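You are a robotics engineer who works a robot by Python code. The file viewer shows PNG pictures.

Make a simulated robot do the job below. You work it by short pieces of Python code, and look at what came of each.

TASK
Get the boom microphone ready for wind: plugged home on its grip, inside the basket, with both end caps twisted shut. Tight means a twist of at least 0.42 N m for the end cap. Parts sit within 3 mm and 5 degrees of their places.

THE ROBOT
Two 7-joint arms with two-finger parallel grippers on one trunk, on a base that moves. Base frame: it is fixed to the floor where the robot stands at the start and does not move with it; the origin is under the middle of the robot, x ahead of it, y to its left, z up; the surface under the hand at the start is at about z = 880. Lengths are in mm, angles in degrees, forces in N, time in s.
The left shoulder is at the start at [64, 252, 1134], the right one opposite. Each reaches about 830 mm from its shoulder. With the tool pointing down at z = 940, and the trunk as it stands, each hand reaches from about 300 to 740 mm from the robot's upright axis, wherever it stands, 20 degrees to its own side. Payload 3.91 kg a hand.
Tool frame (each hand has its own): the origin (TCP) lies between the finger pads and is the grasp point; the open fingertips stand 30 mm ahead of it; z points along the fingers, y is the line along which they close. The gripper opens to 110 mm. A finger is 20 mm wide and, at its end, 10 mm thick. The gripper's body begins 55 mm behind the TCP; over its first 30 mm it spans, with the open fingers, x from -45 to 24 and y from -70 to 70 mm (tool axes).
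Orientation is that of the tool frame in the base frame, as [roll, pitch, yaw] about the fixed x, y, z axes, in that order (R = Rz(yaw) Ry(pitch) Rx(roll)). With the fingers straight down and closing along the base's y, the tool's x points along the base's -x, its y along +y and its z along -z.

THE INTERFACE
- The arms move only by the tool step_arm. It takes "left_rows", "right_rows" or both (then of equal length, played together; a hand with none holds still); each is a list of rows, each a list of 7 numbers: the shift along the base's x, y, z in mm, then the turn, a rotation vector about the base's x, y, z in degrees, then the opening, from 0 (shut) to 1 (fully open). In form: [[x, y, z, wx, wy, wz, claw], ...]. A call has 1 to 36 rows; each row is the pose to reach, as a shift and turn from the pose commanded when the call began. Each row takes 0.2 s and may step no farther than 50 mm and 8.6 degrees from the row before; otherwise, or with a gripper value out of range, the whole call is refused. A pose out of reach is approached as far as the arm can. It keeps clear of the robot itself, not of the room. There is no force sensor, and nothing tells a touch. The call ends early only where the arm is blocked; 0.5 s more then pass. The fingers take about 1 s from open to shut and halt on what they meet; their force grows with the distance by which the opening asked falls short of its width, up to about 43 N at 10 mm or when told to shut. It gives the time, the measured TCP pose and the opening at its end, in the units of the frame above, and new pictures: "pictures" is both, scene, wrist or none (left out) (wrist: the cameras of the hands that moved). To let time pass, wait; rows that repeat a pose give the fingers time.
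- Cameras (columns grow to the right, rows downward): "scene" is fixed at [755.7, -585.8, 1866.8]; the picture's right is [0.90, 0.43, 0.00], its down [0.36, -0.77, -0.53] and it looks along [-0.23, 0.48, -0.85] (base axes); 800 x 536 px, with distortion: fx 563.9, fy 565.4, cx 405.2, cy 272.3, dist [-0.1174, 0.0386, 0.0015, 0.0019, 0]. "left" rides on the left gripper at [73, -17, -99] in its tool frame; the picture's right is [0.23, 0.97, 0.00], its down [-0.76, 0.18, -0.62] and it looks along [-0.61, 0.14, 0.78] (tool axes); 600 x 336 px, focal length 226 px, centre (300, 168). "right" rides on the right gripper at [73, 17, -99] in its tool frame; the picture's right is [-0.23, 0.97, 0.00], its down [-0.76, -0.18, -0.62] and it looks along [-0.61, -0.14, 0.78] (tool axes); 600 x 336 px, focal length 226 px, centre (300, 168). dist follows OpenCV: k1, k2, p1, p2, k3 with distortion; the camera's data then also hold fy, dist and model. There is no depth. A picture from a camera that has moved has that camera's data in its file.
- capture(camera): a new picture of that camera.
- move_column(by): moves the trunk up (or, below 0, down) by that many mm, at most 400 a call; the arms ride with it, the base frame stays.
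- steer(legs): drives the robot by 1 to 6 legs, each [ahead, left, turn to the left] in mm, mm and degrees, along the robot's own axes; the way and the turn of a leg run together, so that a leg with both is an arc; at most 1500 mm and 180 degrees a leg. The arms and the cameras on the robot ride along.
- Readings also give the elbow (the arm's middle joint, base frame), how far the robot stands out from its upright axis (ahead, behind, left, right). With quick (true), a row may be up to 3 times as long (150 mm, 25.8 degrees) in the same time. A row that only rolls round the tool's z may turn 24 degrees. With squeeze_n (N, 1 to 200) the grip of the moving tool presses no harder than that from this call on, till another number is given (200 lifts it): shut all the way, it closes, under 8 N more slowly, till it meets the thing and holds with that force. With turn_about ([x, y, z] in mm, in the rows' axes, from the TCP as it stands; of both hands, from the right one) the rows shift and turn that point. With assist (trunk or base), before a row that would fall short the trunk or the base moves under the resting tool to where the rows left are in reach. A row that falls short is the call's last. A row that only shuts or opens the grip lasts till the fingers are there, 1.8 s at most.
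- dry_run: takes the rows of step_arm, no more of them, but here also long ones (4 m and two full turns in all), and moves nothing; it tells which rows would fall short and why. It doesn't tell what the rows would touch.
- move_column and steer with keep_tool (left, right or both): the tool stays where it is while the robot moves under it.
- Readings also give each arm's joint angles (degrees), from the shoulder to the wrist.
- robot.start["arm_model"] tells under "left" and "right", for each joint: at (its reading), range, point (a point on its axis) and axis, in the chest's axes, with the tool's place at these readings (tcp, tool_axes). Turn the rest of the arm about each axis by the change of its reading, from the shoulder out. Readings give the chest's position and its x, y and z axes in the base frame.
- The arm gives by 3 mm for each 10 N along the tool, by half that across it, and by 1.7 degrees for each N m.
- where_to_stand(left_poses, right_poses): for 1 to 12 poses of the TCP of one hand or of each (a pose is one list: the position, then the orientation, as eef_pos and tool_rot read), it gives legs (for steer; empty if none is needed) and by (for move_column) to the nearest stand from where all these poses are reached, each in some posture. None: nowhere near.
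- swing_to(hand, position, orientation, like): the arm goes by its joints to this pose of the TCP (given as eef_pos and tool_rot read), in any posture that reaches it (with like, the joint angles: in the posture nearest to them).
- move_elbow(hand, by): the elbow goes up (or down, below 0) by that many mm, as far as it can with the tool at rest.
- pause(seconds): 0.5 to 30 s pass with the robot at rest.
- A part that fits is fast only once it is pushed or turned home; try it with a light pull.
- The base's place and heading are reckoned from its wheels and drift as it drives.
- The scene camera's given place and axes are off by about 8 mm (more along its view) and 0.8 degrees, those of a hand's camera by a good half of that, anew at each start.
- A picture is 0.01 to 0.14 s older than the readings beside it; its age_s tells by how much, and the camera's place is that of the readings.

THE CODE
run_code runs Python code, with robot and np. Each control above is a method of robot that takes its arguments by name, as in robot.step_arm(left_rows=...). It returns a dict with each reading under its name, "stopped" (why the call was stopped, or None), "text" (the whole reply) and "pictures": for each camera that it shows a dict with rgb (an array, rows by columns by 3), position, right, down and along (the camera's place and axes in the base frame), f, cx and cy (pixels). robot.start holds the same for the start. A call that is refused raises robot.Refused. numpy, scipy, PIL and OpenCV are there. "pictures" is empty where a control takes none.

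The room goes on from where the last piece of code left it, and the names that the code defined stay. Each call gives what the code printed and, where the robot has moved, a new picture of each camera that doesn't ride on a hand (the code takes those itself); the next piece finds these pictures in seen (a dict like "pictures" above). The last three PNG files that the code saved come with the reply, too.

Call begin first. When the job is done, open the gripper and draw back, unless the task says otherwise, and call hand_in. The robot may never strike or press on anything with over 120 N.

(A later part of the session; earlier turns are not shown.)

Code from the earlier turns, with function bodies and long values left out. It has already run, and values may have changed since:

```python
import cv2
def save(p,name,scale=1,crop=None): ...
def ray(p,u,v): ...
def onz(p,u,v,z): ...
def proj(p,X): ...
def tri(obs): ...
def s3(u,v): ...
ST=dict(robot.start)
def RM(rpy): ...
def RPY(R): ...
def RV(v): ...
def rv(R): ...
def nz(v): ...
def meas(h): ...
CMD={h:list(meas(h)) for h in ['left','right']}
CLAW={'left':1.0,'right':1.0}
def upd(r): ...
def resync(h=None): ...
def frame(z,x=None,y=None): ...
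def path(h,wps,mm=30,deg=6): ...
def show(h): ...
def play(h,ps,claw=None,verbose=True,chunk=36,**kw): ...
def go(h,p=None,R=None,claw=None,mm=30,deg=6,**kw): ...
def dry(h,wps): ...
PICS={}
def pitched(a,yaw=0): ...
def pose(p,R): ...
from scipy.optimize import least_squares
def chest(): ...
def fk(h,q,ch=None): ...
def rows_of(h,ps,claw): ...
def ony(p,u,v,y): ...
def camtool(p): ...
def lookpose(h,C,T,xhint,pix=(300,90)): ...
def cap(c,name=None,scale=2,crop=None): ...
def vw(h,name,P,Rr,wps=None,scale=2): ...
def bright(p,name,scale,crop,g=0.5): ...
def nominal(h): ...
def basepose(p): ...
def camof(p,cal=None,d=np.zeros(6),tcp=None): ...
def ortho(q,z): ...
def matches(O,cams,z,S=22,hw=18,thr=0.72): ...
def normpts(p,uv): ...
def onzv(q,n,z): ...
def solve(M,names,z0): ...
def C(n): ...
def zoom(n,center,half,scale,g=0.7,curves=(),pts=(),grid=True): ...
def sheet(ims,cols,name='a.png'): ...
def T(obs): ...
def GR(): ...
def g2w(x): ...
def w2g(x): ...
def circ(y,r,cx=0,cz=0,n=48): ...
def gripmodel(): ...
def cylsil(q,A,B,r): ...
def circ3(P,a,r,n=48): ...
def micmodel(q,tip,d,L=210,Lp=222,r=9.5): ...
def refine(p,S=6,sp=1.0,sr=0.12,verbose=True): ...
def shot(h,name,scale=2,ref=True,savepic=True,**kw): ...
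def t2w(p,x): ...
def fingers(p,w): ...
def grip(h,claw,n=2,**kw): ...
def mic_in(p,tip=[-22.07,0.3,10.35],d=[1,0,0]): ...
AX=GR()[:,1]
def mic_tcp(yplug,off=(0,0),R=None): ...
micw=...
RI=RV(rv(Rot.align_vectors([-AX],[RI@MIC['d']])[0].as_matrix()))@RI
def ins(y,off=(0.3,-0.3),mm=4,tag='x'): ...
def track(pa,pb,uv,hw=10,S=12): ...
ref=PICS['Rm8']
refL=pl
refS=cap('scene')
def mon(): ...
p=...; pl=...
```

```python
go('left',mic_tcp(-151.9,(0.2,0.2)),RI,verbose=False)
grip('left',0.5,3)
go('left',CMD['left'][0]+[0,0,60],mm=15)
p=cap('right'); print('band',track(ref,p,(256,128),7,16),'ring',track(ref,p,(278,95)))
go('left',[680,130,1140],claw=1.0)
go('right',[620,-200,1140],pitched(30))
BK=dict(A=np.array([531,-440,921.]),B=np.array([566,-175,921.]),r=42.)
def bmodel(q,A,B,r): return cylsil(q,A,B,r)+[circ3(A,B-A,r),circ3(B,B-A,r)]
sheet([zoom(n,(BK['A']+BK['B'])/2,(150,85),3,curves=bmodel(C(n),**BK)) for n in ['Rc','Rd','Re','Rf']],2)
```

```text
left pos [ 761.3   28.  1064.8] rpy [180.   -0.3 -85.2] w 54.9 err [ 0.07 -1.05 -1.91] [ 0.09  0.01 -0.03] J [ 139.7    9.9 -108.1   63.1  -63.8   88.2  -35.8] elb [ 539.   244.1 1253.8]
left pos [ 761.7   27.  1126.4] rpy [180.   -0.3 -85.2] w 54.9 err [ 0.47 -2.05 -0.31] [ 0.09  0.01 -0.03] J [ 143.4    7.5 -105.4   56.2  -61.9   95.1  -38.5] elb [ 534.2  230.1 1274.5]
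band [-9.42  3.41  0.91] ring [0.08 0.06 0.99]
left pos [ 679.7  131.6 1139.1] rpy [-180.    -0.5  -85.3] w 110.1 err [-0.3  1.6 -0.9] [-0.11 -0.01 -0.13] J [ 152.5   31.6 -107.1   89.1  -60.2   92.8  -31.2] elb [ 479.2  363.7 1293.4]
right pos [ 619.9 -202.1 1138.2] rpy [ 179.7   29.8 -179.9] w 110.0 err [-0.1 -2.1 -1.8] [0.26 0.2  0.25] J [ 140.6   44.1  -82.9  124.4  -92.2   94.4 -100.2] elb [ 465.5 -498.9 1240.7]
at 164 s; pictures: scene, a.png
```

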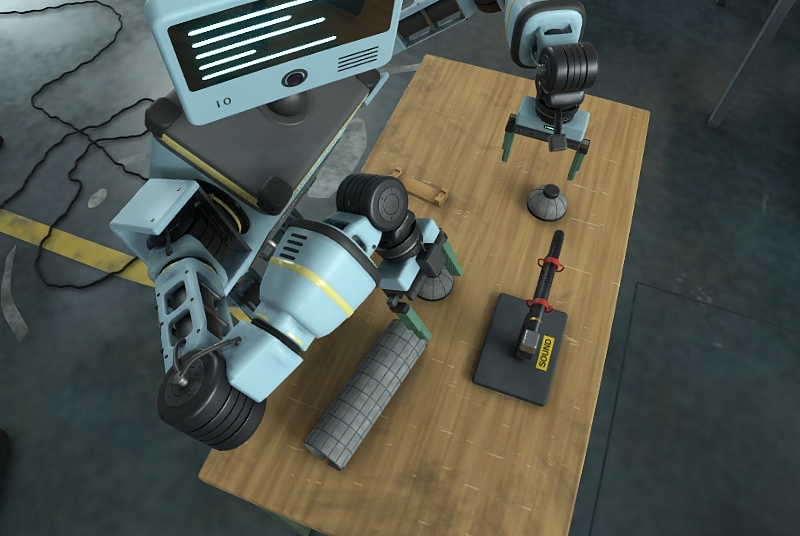

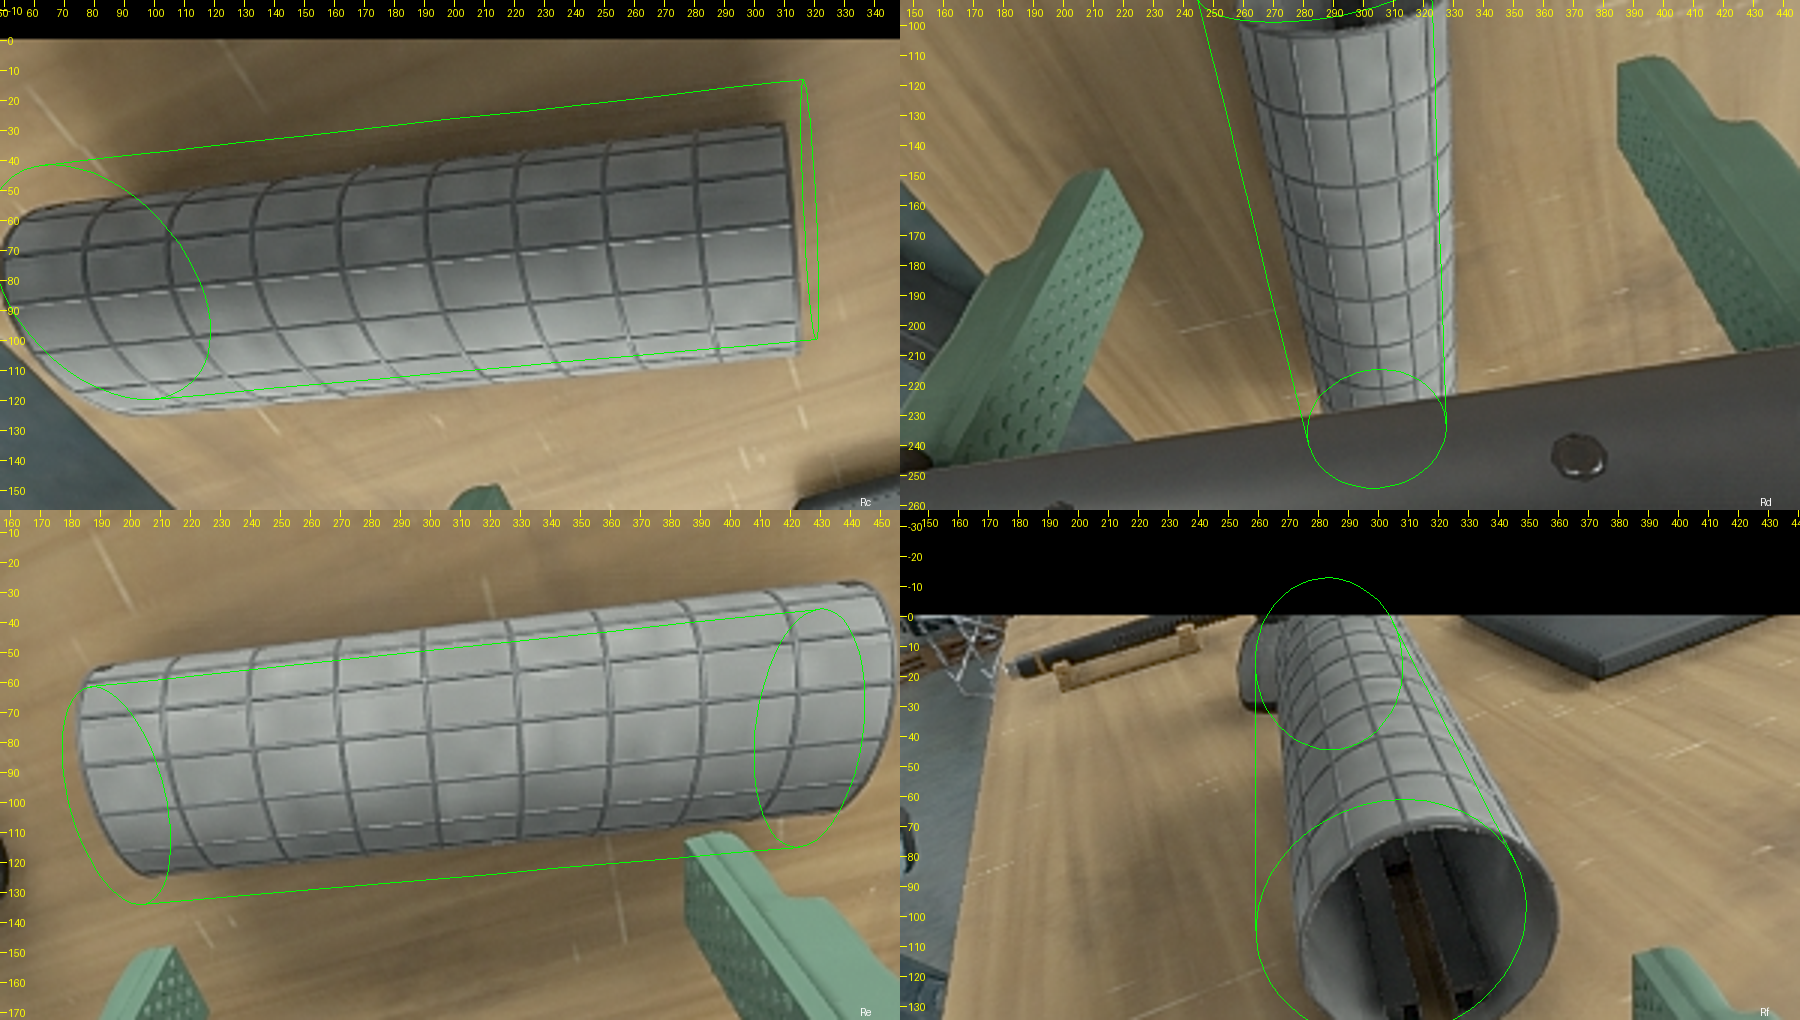

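```python
from scipy.ndimage import map_coordinates, gaussian_filter1d
from scipy.spatial import ConvexHull
def woodness(q):
    if 'wood' not in q:
        a=q['rgb'].astype(float); q['wood']=(a[...,0]-a[...,2])/(a.sum(2)+30)
        q['rb']=(a[...,0]-a[...,2])
    return q['wood']
def hull_pts(q,pts,step=2.5):
    uv=proj(q,pts); h=ConvexHull(uv); v=uv[h.vertices]; out=[]
    v=np.r_[v,v[:1]]; seg=np.linalg.norm(np.diff(v,axis=0),axis=1); s=np.r_[0,np.cumsum(seg)]
    for t in np.arange(0,s[-1],step):
        i=min(np.searchsorted(s,t,'right')-1,len(seg)-1); d=(v[i+1]-v[i])/seg[i]
        out.append((v[i]+d*(t-s[i]),np.array([d[1],-d[0]])))
    return out
def hull_dist(q,pts,E):
    eq=ConvexHull(proj(q,pts)).equations; return (E@eq[:,:2].T+eq[:,2]).max(1)
def find_edges(q,pts,W):
    w=woodness(q); E=[]; t=np.arange(-W-3,W+3.01,0.25); H,Wd=w.shape
    for c,n in hull_pts(q,pts):
        xy=c+np.outer(t,n)
        if xy[:,0].min()<0 or xy[:,1].min()<0 or xy[:,0].max()>Wd-1 or xy[:,1].max()>H-1: continue
        pr=map_coordinates(w,[xy[:,1],xy[:,0]],order=1); g=gaussian_filter1d(pr,3,order=1)
        k=12+g[12:-12].argmax()
        if pr[k+10]>0.085 and pr[k-10]<0.05 and pr[k-10]>-0.06:
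            rb=map_coordinates(q['rb'],[xy[:,1],xy[:,0]],order=1); g=gaussian_filter1d(rb,3,order=1); k=k-6+g[k-6:k+7].argmax()
            E.append(xy[k])
    return np.array(E).reshape(-1,2)
def fit_hull(fn,x0,views,Ws=(14,6,3,2),sig=None):
    x=np.array(x0,float); x0=x.copy()
    for W in Ws:
        Es={n:find_edges(C(n),fn(x),W) for n in views}
        def f(x):
            pts=fn(x); r=np.concatenate([hull_dist(C(n),pts,E) for n,E in Es.items() if len(E)])/max(0.4,W/6)
            r=np.sign(r)*np.sqrt(np.log1p(r*r))
            return r if sig is None else np.r_[r,(x-x0)/np.array(sig)]
        s=least_squares(f,x); x=s.x
    print('fit',x,{n:(len(E),round(float(np.median(hull_dist(C(n),fn(x),E))),2),round(float(np.median(abs(hull_dist(C(n),fn(x),E)))),2)) for n,E in Es.items() if len(E)})
    return x
def bpts(x): A=x[0:3];B=x[3:6]; return np.r_[circ3(A,B-A,x[6],96),circ3(B,B-A,x[6],96)]
xb=fit_hull(bpts,[539,-447,918,574,-181,918,38.5],['Rc','Rd','Re','Rf','Lg','Lh','Lj','S1'])
BK=dict(A=xb[:3],B=xb[3:6],r=xb[6]); print(np.linalg.norm(BK['B']-BK['A']))
sheet([zoom(n,(BK['A']+BK['B'])/2,(150,85),3,curves=bmodel(C(n),**BK)) for n in ['Rc','Re']],1)
sheet([zoom(n,P,(55,55),7,g=0.5,curves=bmodel(C(n),**BK)) for n,P in [('Rf',BK['A']),('Rg',BK['A']),('Rd',BK['B']),('Lg',BK['B'])]],2,'b.png')
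```

```text
fit [ 539.82 -450.25  919.63  573.85 -182.54  919.45   39.89] {'Rc': (259, 0.0, 0.23), 'Rd': (141, -0.0, 0.25), 'Re': (263, 0.0, 0.24), 'Rf': (120, -0.0, 0.24), 'Lg': (36, -0.25, 0.25), 'Lh': (51, -0.0, 0.25), 'Lj': (52, 0.0, 0.25), 'S1': (158, 0.0, 0.0)}
269.87050421961743
at 164 s; pictures: a.png, b.png
```

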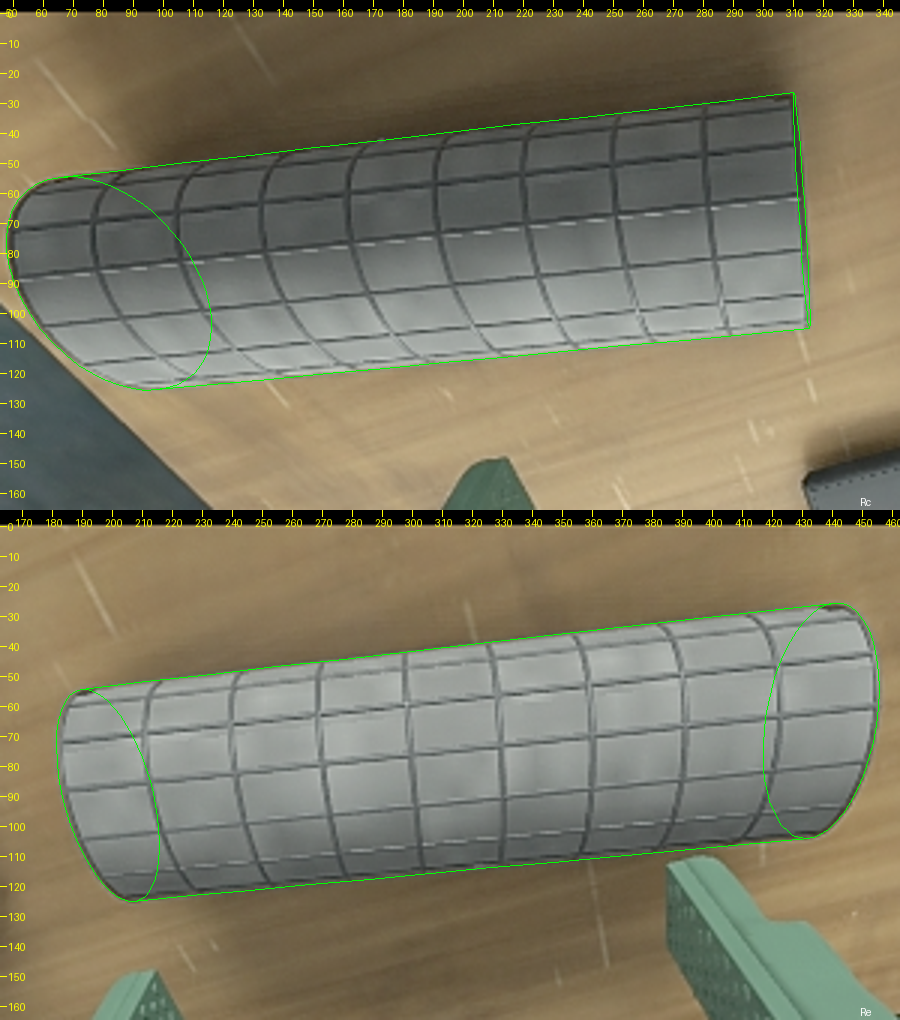

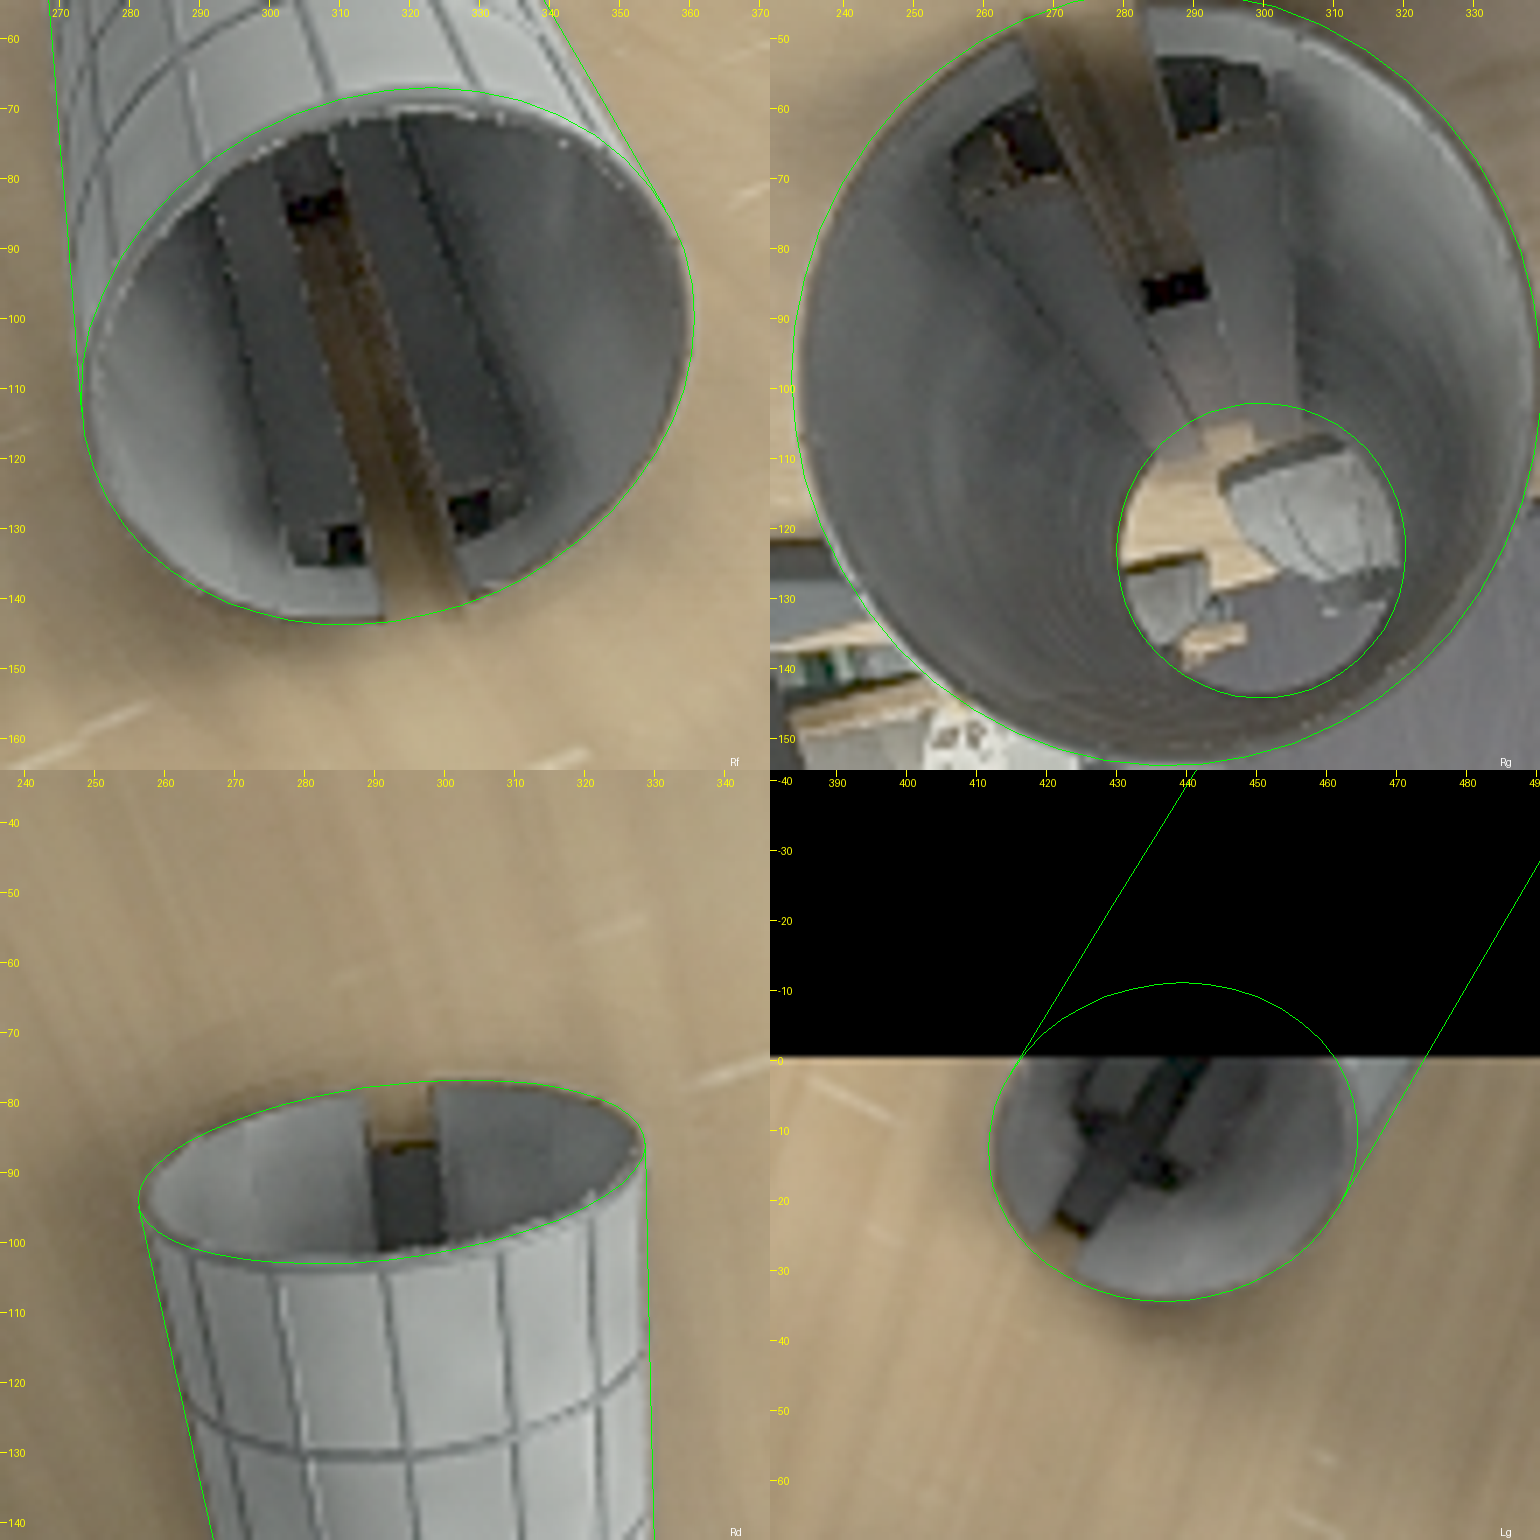

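```python
def bframe(A,B,roll=0):
    y=nz(B-A); x=nz(np.cross(y,[0,0,1])); return np.stack([x,y,np.cross(x,y)],1)@RV([0,roll,0])
BR=bframe(BK['A'],BK['B'])
w2b=lambda X:(X-BK['A'])@BR
b2w=lambda x:BK['A']+np.array(x,float)@BR.T
for name,a,b in [('slot -x',(316.3,142),(283.3,46.3)),('slot +x',(329,139),(265.7,50)),('open -x top outer',(308.3,129.8),(294,62.7)),('open -x top inner',(313.5,129.3),(288.3,64)),('open +x top outer',(331.3,124.3),(265.3,70)),('open +x top inner',(325.5,125.5),(272,68.3)),('blk -x top outer',(301.5,128),(302.5,62)),('blk +x top outer',(336.5,121.5),(256,73)),('stop -x top',(302.3,83),(292.3,87.5)),('stop +x top',(310.3,81.3),(283,89.3))]:
    X,e=T([('Rf',*a),('Rg',*b)]); print(name,w2b(X),e)
def ony_b(n,u,v,y):
    o,d=ray(C(n),u,v); o=w2b(o); d=d@BR; return o+d*(y-o[1])/d[1]
print('B slot',ony_b('Rd',288.3,79,270),ony_b('Rd',298.3,77.7,270))
def onz_b(n,u,v,z):
    o,d=ray(C(n),u,v); o=w2b(o); d=d@BR; return o+d*(z-o[2])/d[2]
print('B filler',onz_b('Rd',289,86.5,-38),onz_b('Rd',299,85.5,-38), onz_b('Lg',424,8,-27),onz_b('Lg',439,15,-27))
def chan(y=10):
    cs=[]
    for s in(1,-1):
        cs.append(b2w([[s*6,y,-26],[s*18,y,-26],[s*18,y,-34],[s*6,y,-38]]))
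        cs.append(b2w([[s*6,0,-39.5],[s*6,120,-39.5]]))
    cs.append((b2w([[-12,y,-28.7],[12,y,-28.7],[12,y,-32.7],[-12,y,-32.7],[-12,y,-28.7]]),(255,0,255)))
    return cs
sheet([zoom(n,b2w([0,10,-31]),(35,22),14,g=0.4,curves=c) for n in ['Rf','Rg'] for c in ([],chan())],2)
```

```text
slot -x [ -6.96  -0.43 -36.89] [0.32 0.32]
slot +x [  6.32   0.65 -38.  ] [0.52 0.52]
open -x top outer [-12.03  10.27 -27.56] [0.25 0.25]
open -x top inner [ -7.15   8.54 -27.12] [0.66 0.66]
open +x top outer [ 11.52  10.21 -27.69] [0.89 0.89]
open +x top inner [  5.85  10.67 -27.8 ] [0.57 0.57]
blk -x top outer [-18.7   16.96 -28.57] [0.37 0.37]
blk +x top outer [ 18.6   13.11 -28.21] [0.11 0.11]
stop -x top [ -4.96 115.28 -33.51] [0.2 0.2]
stop +x top [  6.39 115.48 -34.2 ] [0.5 0.5]
B slot [ -5.72 270.   -34.81] [  6.59 270.   -35.82]
B filler [ -6.3  259.84 -38.  ] [  6.39 259.81 -38.  ] [ 16.37 246.34 -27.  ] [-13.25 238.91 -27.  ]
at 164 s; pictures: a.png
```

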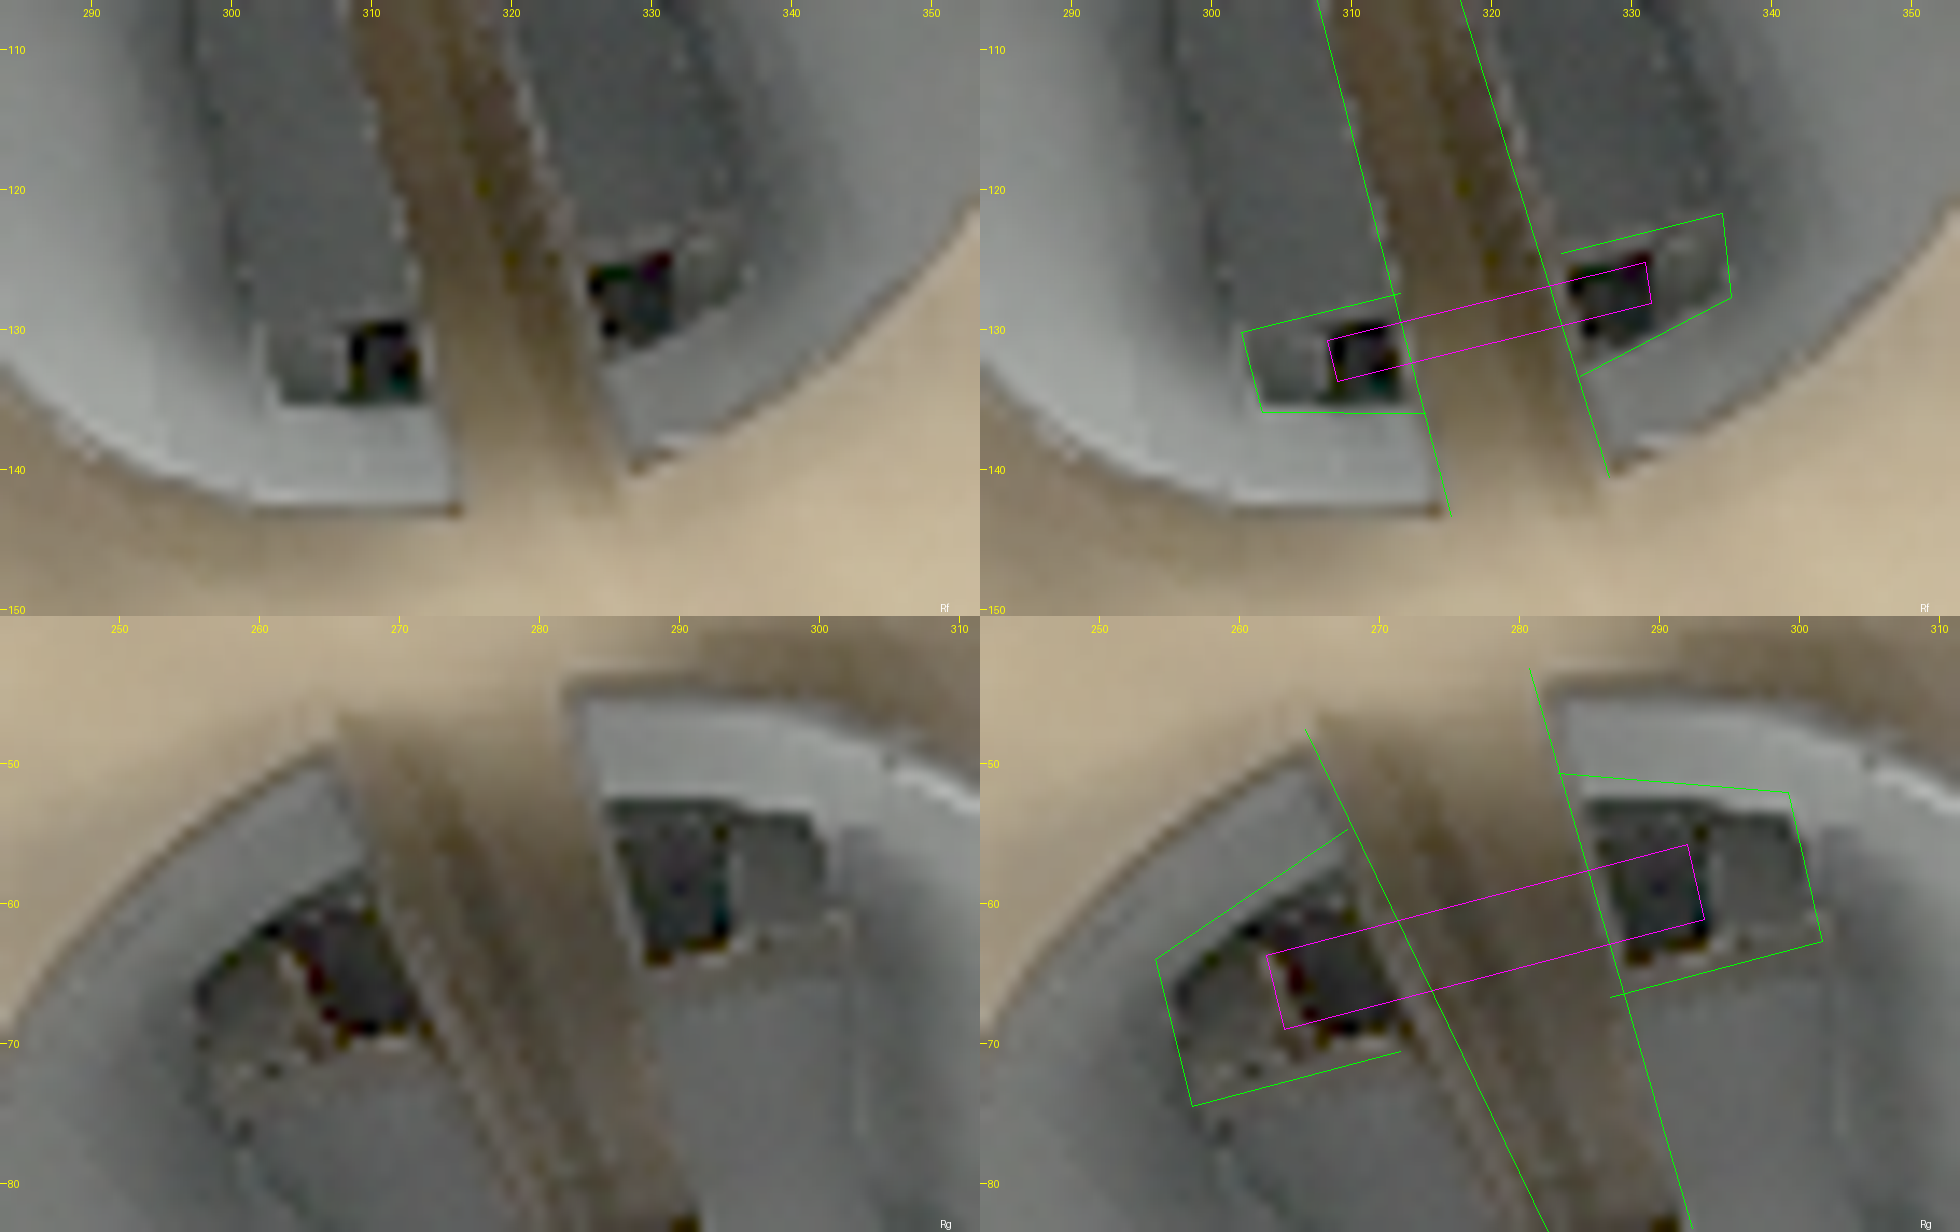

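```python
vw('right','Rp',[560,-520,1130],pitched(10))
YG=175.
PB=b2w([0,YG,3]); RB=frame([0,0,-1],x=-BR[:,1])
RI0=frame([0,0,-1],x=-AX)
wps=[([600,-50,1130],RB),(PB+[0,0,130],RB),(PB,RB),(PB+[0,0,140],RB),([600,250,1060],RI0),(g2w([0,90+YG,3]),RI0),(g2w([0,-195+YG,3]),RI0)]
r=dry('left',wps)
```

```text
right pos [ 558.5 -518.  1127.4] rpy [ 179.8    9.8 -180. ] w 110.0 err [-1.5  2.  -2.6] [0.2  0.2  0.03] J [ 135.5   85.2  -76.6  109.5  -81.3  110.4 -154.3] elb [ 279.2 -615.9 1156.4]
 cam in cmd [ 74.28  19.3  -97.58]  tcp err now [-1.3  2.3 -2.6]
left hand would fall short: row 4, 5, 6, 7 (row 4: the arm would meet the robot's body; short by 101.0 mm and 0.0 degrees; another posture of the arm reaches the last pose; with assist the robot looks for a place from which the rows are in reach)
at 168 s; pictures: scene, Rp.png
```

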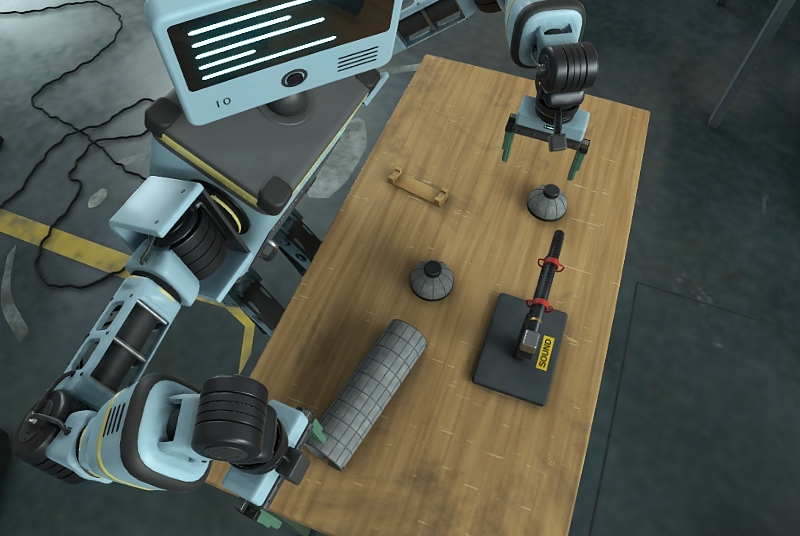

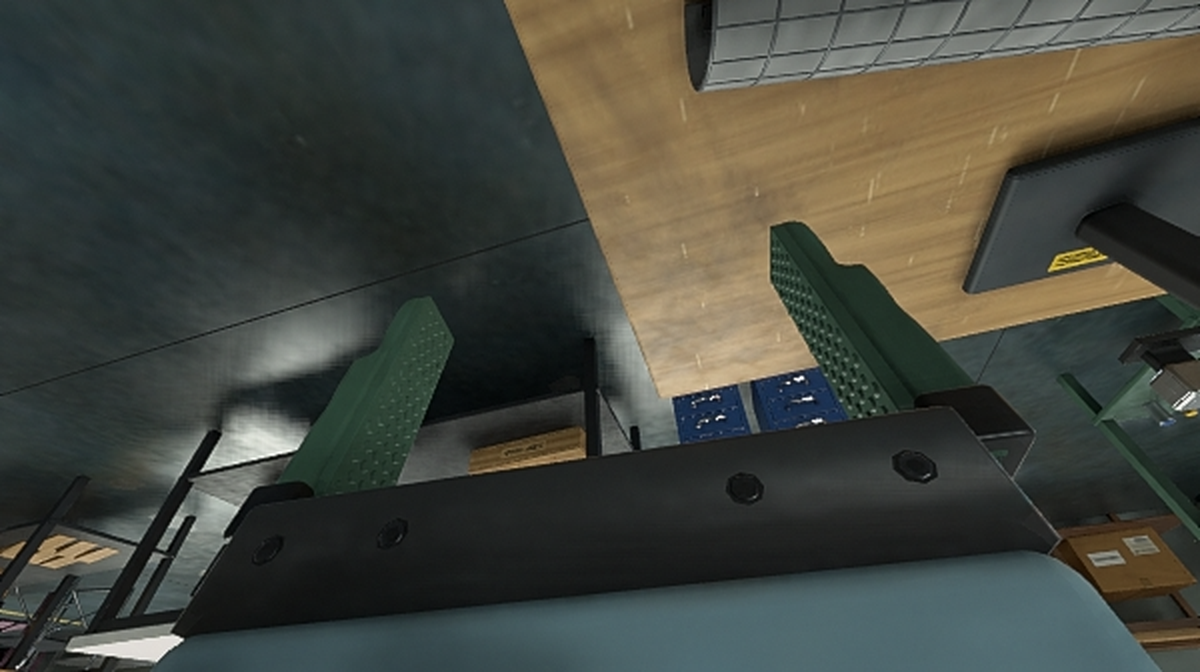

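```python
def dq(h,wps):
    ps=path(h,wps,60,20)[-36:] if len(path(h,wps,60,20))<=36 else path(h,wps,150,25)
    r=robot.dry_run(**{h+'_rows':rows_of(h,ps,CLAW[h])}); return r['text']
for dy in [40,70,100,130]:
    s=np.array([0,dy,0])
    print(dy,dq('left',[([600,-20,1100],RB),(PB+s+[0,0,110],RB),(PB+s,RB),(PB+s+[0,0,140],RB)])[:150])
print(robot.where_to_stand(left_poses=[pose(PB,RB),pose(PB+[0,0,130],RB),pose(g2w([0,90+YG,3]),RI0),pose(g2w([0,-195+YG,3]),RI0)])['text'])
```

```text
40 left hand would fall short: row 7, 8, 9, 10, 11, 12 (row 7: the arm would meet the robot's body; short by 48.0 mm and 0.0 degrees; no clear posture re
70 left hand would fall short: row 7, 8, 11, 12 (row 7: the arm would meet the robot's body; short by 16.0 mm and 0.0 degrees; the last pose is in reach 
100 every row is in reach
130 every row is in reach
legs: [[75.0, -150.0, 0.0]]
by: 0.0
at 168 s; pictures: scene
```

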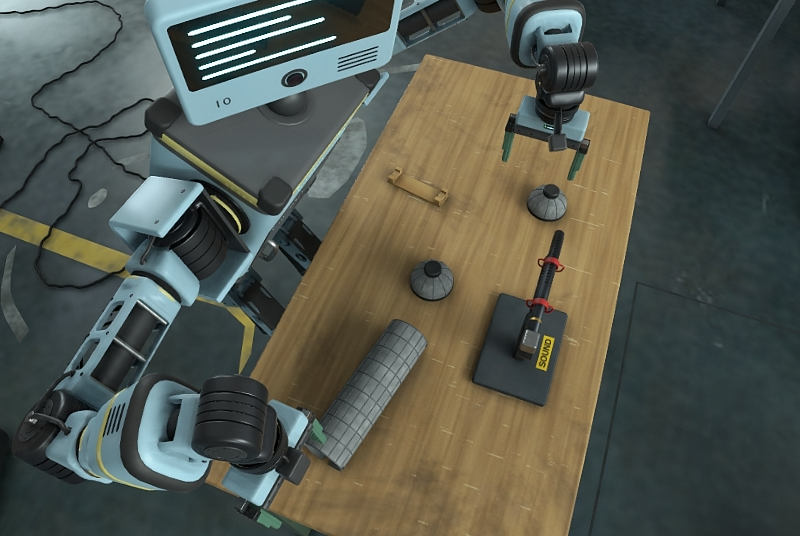

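```python
for n,u,v in [('Lg',1090,110),('Lg',1050,265),('Lg',1125,245),('Rd',225,385),('Rd',260,342),('Rd',330,400),('Re',800,400)]:
    print(n,onz(C(n),u/2,v/2,0),onz(C(n),u/2,v/2,100))
sheet([zoom('Lg',[535,100],(65,80),5),zoom('Rd',[130,170],(80,70),5)],2)
```

```text
Lg [ -636.95 -1313.62     0.  ] [ -528.58 -1195.15   100.  ]
Lg [-704.31 -766.82    0.  ] [-590.53 -692.19  100.  ]
Lg [-947.32 -961.57    0.  ] [-814.06 -871.32  100.  ]
Rd [-968.89 -915.03    0.  ] [-834.64 -845.42  100.  ]
Rd [-711.4  -770.39    0.  ] [-599.17 -713.14  100.  ]
Rd [ -647.   -1069.59     0.  ] [-540.28 -986.75  100.  ]
Re [-739.79 -775.97    0.  ] [-623.8  -737.55  100.  ]
at 168 s; pictures: a.png
```

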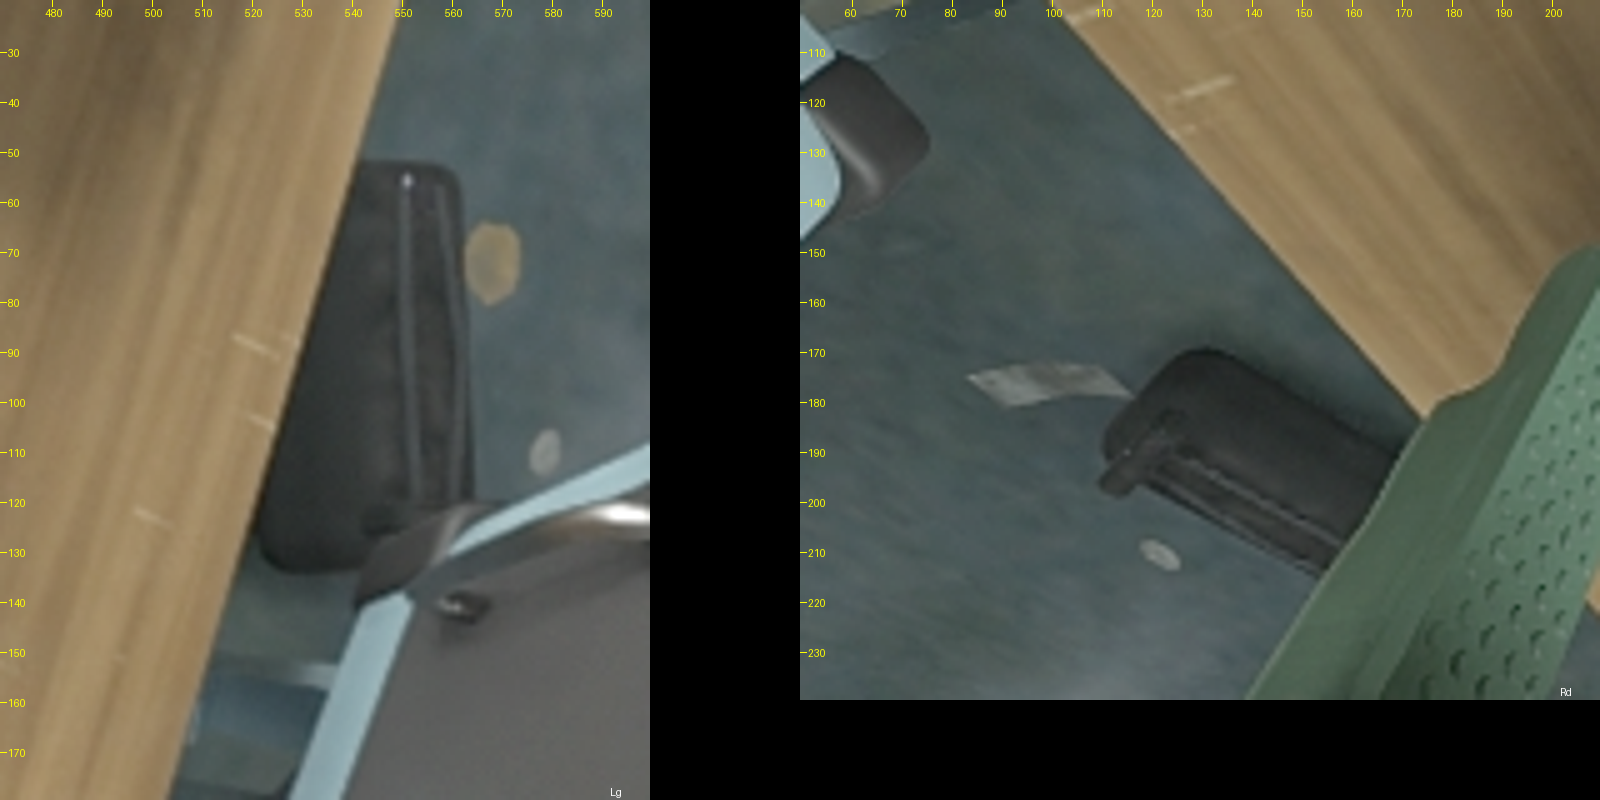

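```python
DR=[np.eye(3),np.zeros(3)]
def meas(h): return DR[0]@np.array(ST[h+'_eef_pos'],float)+DR[1],DR[0]@RM(ST[h+'_tool_rot'])
_rows_of=rows_of
def rows_of(h,ps,claw):
    return [[*map(float,DR[0].T@r[:3]),*map(float,DR[0].T@r[3:6]),r[6]] for r in map(np.array,_rows_of(h,ps,claw))]
def cap(c,name=None,scale=2,crop=None):
    p=robot.capture(camera=c)['pictures'][c]
    if c!='scene':
        p['position']=DR[0]@p['position']+DR[1]
        for k in('right','down','along'): p[k]=DR[0]@p[k]
        p['tcp']=meas(c); p['cam']=c; p['cmd']=(CMD[c][0].copy(),CMD[c][1].copy()); p['q']=np.array(ST[c+'_joint angles'])
    if name: PICS[name]=p; save(p,name+'.png',scale,crop)
    return p
go('left',[600,170,1120],RB)
r=upd(robot.steer(legs=[[10,-120,0]])); print(r['stopped'],r['robot x, y, heading'],r['chest position']); resync()
pa=shot('left','Ln0',savepic=False,S=16,sp=8,sr=0.6)
pb=shot('right','Rn0',savepic=False,S=16,sp=8,sr=0.6)
```

```text
left pos [ 599.8  171.2 1120. ] rpy [-180.    -0.3  -97.1] w 110.1 err [-0.2  1.2  0. ] [-0.3   0.04  0.15] J [ 152.9   45.7 -102.7  111.   -62.2   93.7  -33.3] elb [ 437.9  434.  1272.4]
None [169.1, -153.7, -0.6] [219.8, -156.3, 1141.0]
 refine n 66 d [0.59 0.39 0.26 0.   0.07 0.03] sd [0.44 0.38 0.29]
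  Ln0 true-cmd [0.24 1.25 0.47] [-0.16  0.1   0.05] read-cmd [-0.1  0.   0. ]
 refine n 150 d [ 1.   -0.71  1.28  0.01  0.    0.06] sd [0.35 0.28 0.54]
  Rn0 true-cmd [ 1.33 -0.76  2.01] [-0.03  0.06 -0.  ] read-cmd [-0.1  0.1  0.1]
at 172 s; pictures: scene
```

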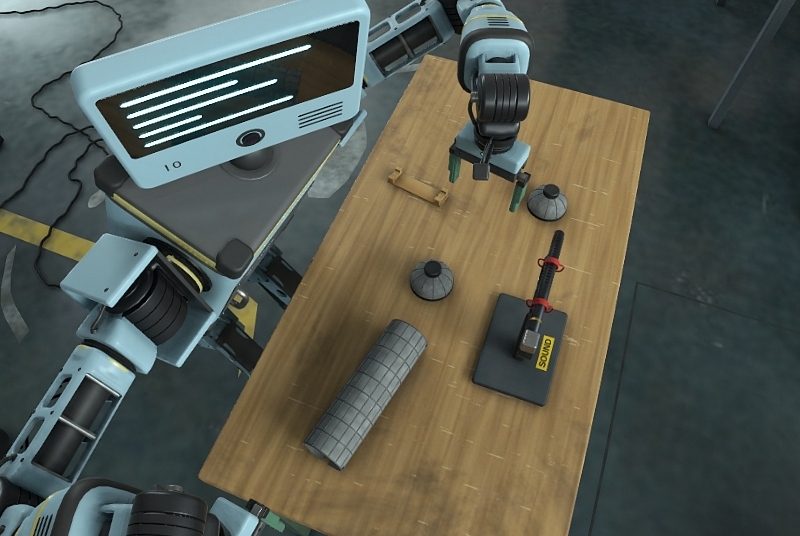

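```python
def rebase(h,p,k=1.0):
    P,R=p['true']; CMD[h]=[CMD[h][0]+k*(P-CMD[h][0]),RV(k*rv(R@CMD[h][1].T))@CMD[h][1]]
rebase('left',pa,0.7); rebase('right',pb,0.7)
wps=[([600,-100,1100],RB),(PB+[0,0,110],RB),(PB,RB),(PB+[0,0,140],RB),([600,250,1060],RI0),(g2w([0,90+YG,3]),RI0),(g2w([0,-195+YG,3]),RI0)]
t=dq('left',wps); print(t)
if 'every' in t:
    play('left',path('left',wps[:2]))
    p=shot('left','Lb0')
    zoom('Lb0',[300,110],(170,105),4,curves=bmodel(C('Lb0'),**BK)).save('a.png')
```

```text
every row is in reach
left pos [ 561.3 -275.3 1032.3] rpy [179.9  -0.2 -97.3] w 110.1 err [-0.59  1.35 -0.21] [-0.19  0.12 -0.05] J [ 143.5   -6.3 -101.    88.5  -62.6   77.8   -7.4] elb [ 534.6   23.6 1270.9]
 refine n 93 d [ 1.46 -0.44  0.05 -0.05  0.04  0.02] sd [0.17 0.16 0.09]
  Lb0 true-cmd [ 0.48  0.51 -0.43] [-0.28  0.19 -0.07] read-cmd [-0.59  1.25 -0.01]
at 175 s; pictures: scene, Lb0.png, a.png
```

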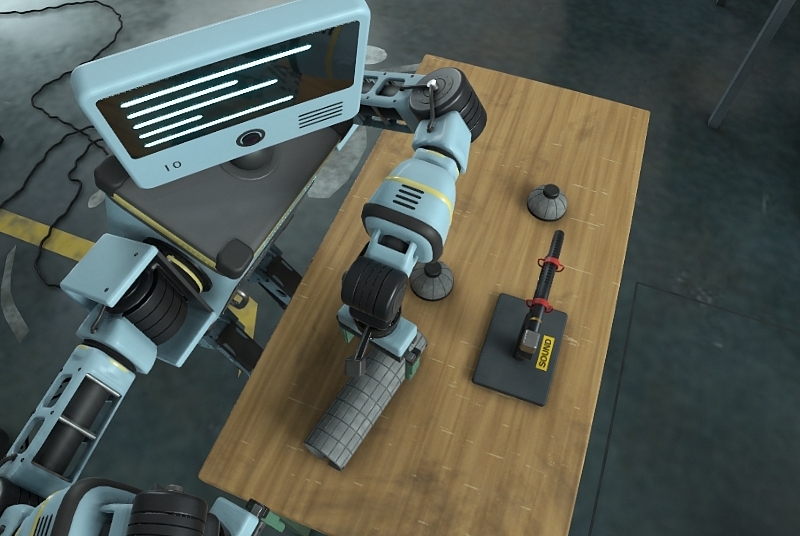

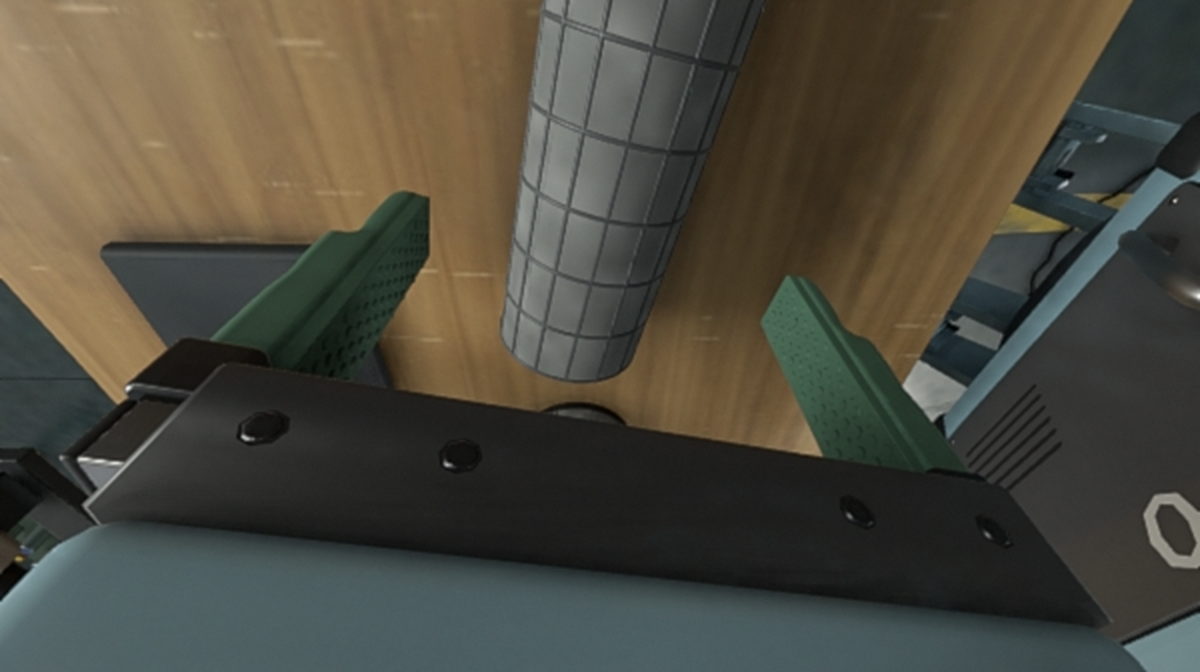

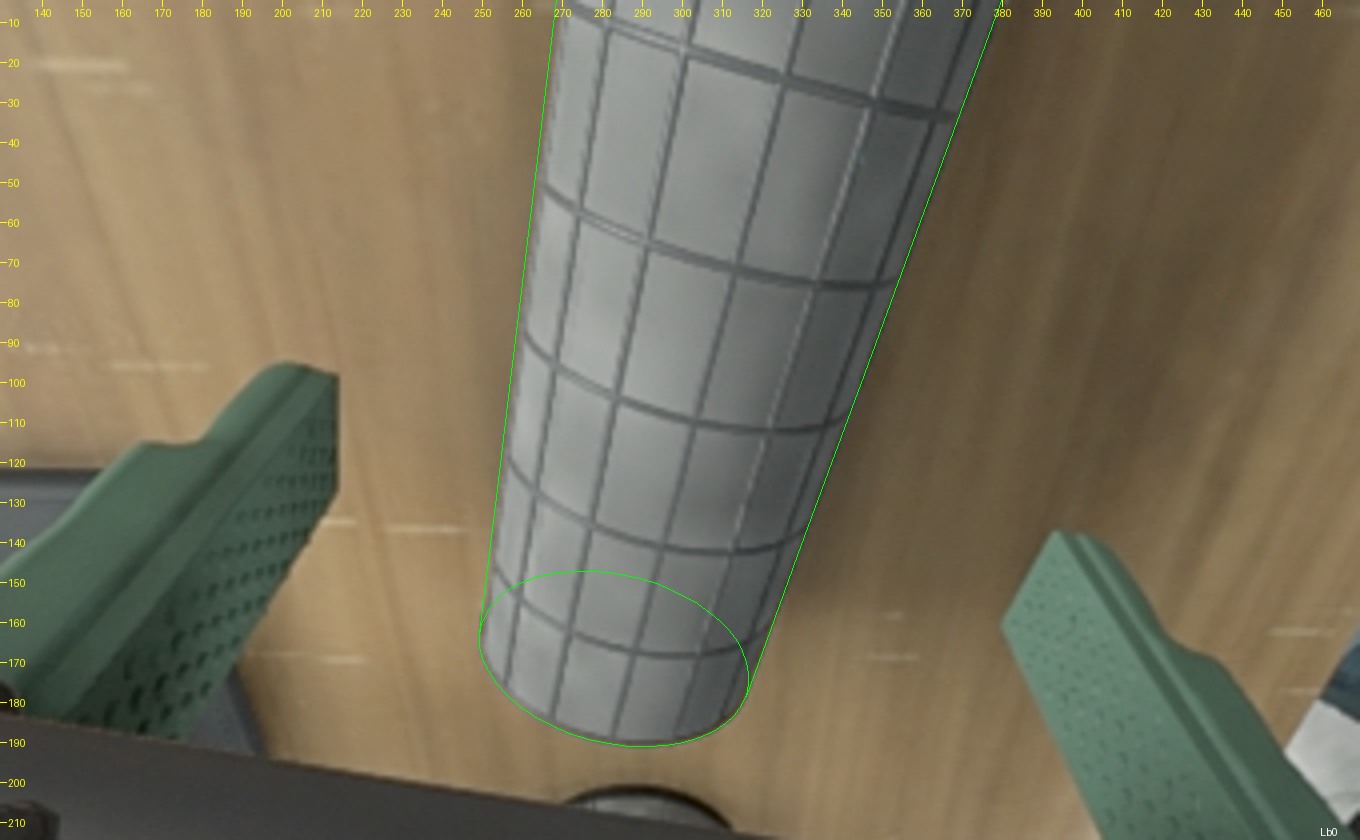

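```python
rebase('left',p,0.7)
go('left',PB,RB,mm=15)
p=shot('left','Lb1',savepic=False)
P,R=p['true']; print('A,B in tool',R.T@(BK['A']-P),R.T@(BK['B']-P))
zoom('Lb1',[300,110],(170,105),4,curves=bmodel(C('Lb1'),**BK)+fingers(p,110)).save('a.png')
```

```text
left pos [ 560.1 -277.7  924. ] rpy [-179.8    0.1  -97.3] w 110.1 err [-1.79 -1.05  1.49] [ 0.07 -0.21 -0.05] J [ 135.7   -9.4 -110.3   90.8  -71.    67.6   -3.6] elb [ 549.3    8.8 1221.2]
 refine n 18 d [ 1.87 -0.31 -0.48  0.   -0.06 -0.04] sd [0.25 0.12 0.11]
  Lb1 true-cmd [ 0.19 -0.8   0.22] [ 0.06 -0.25 -0.05] read-cmd [-1.69 -1.05  1.79]
A,B in tool [174.24   0.15   2.82] [-95.63   0.38   3.44]
at 178 s; pictures: scene, a.png
```

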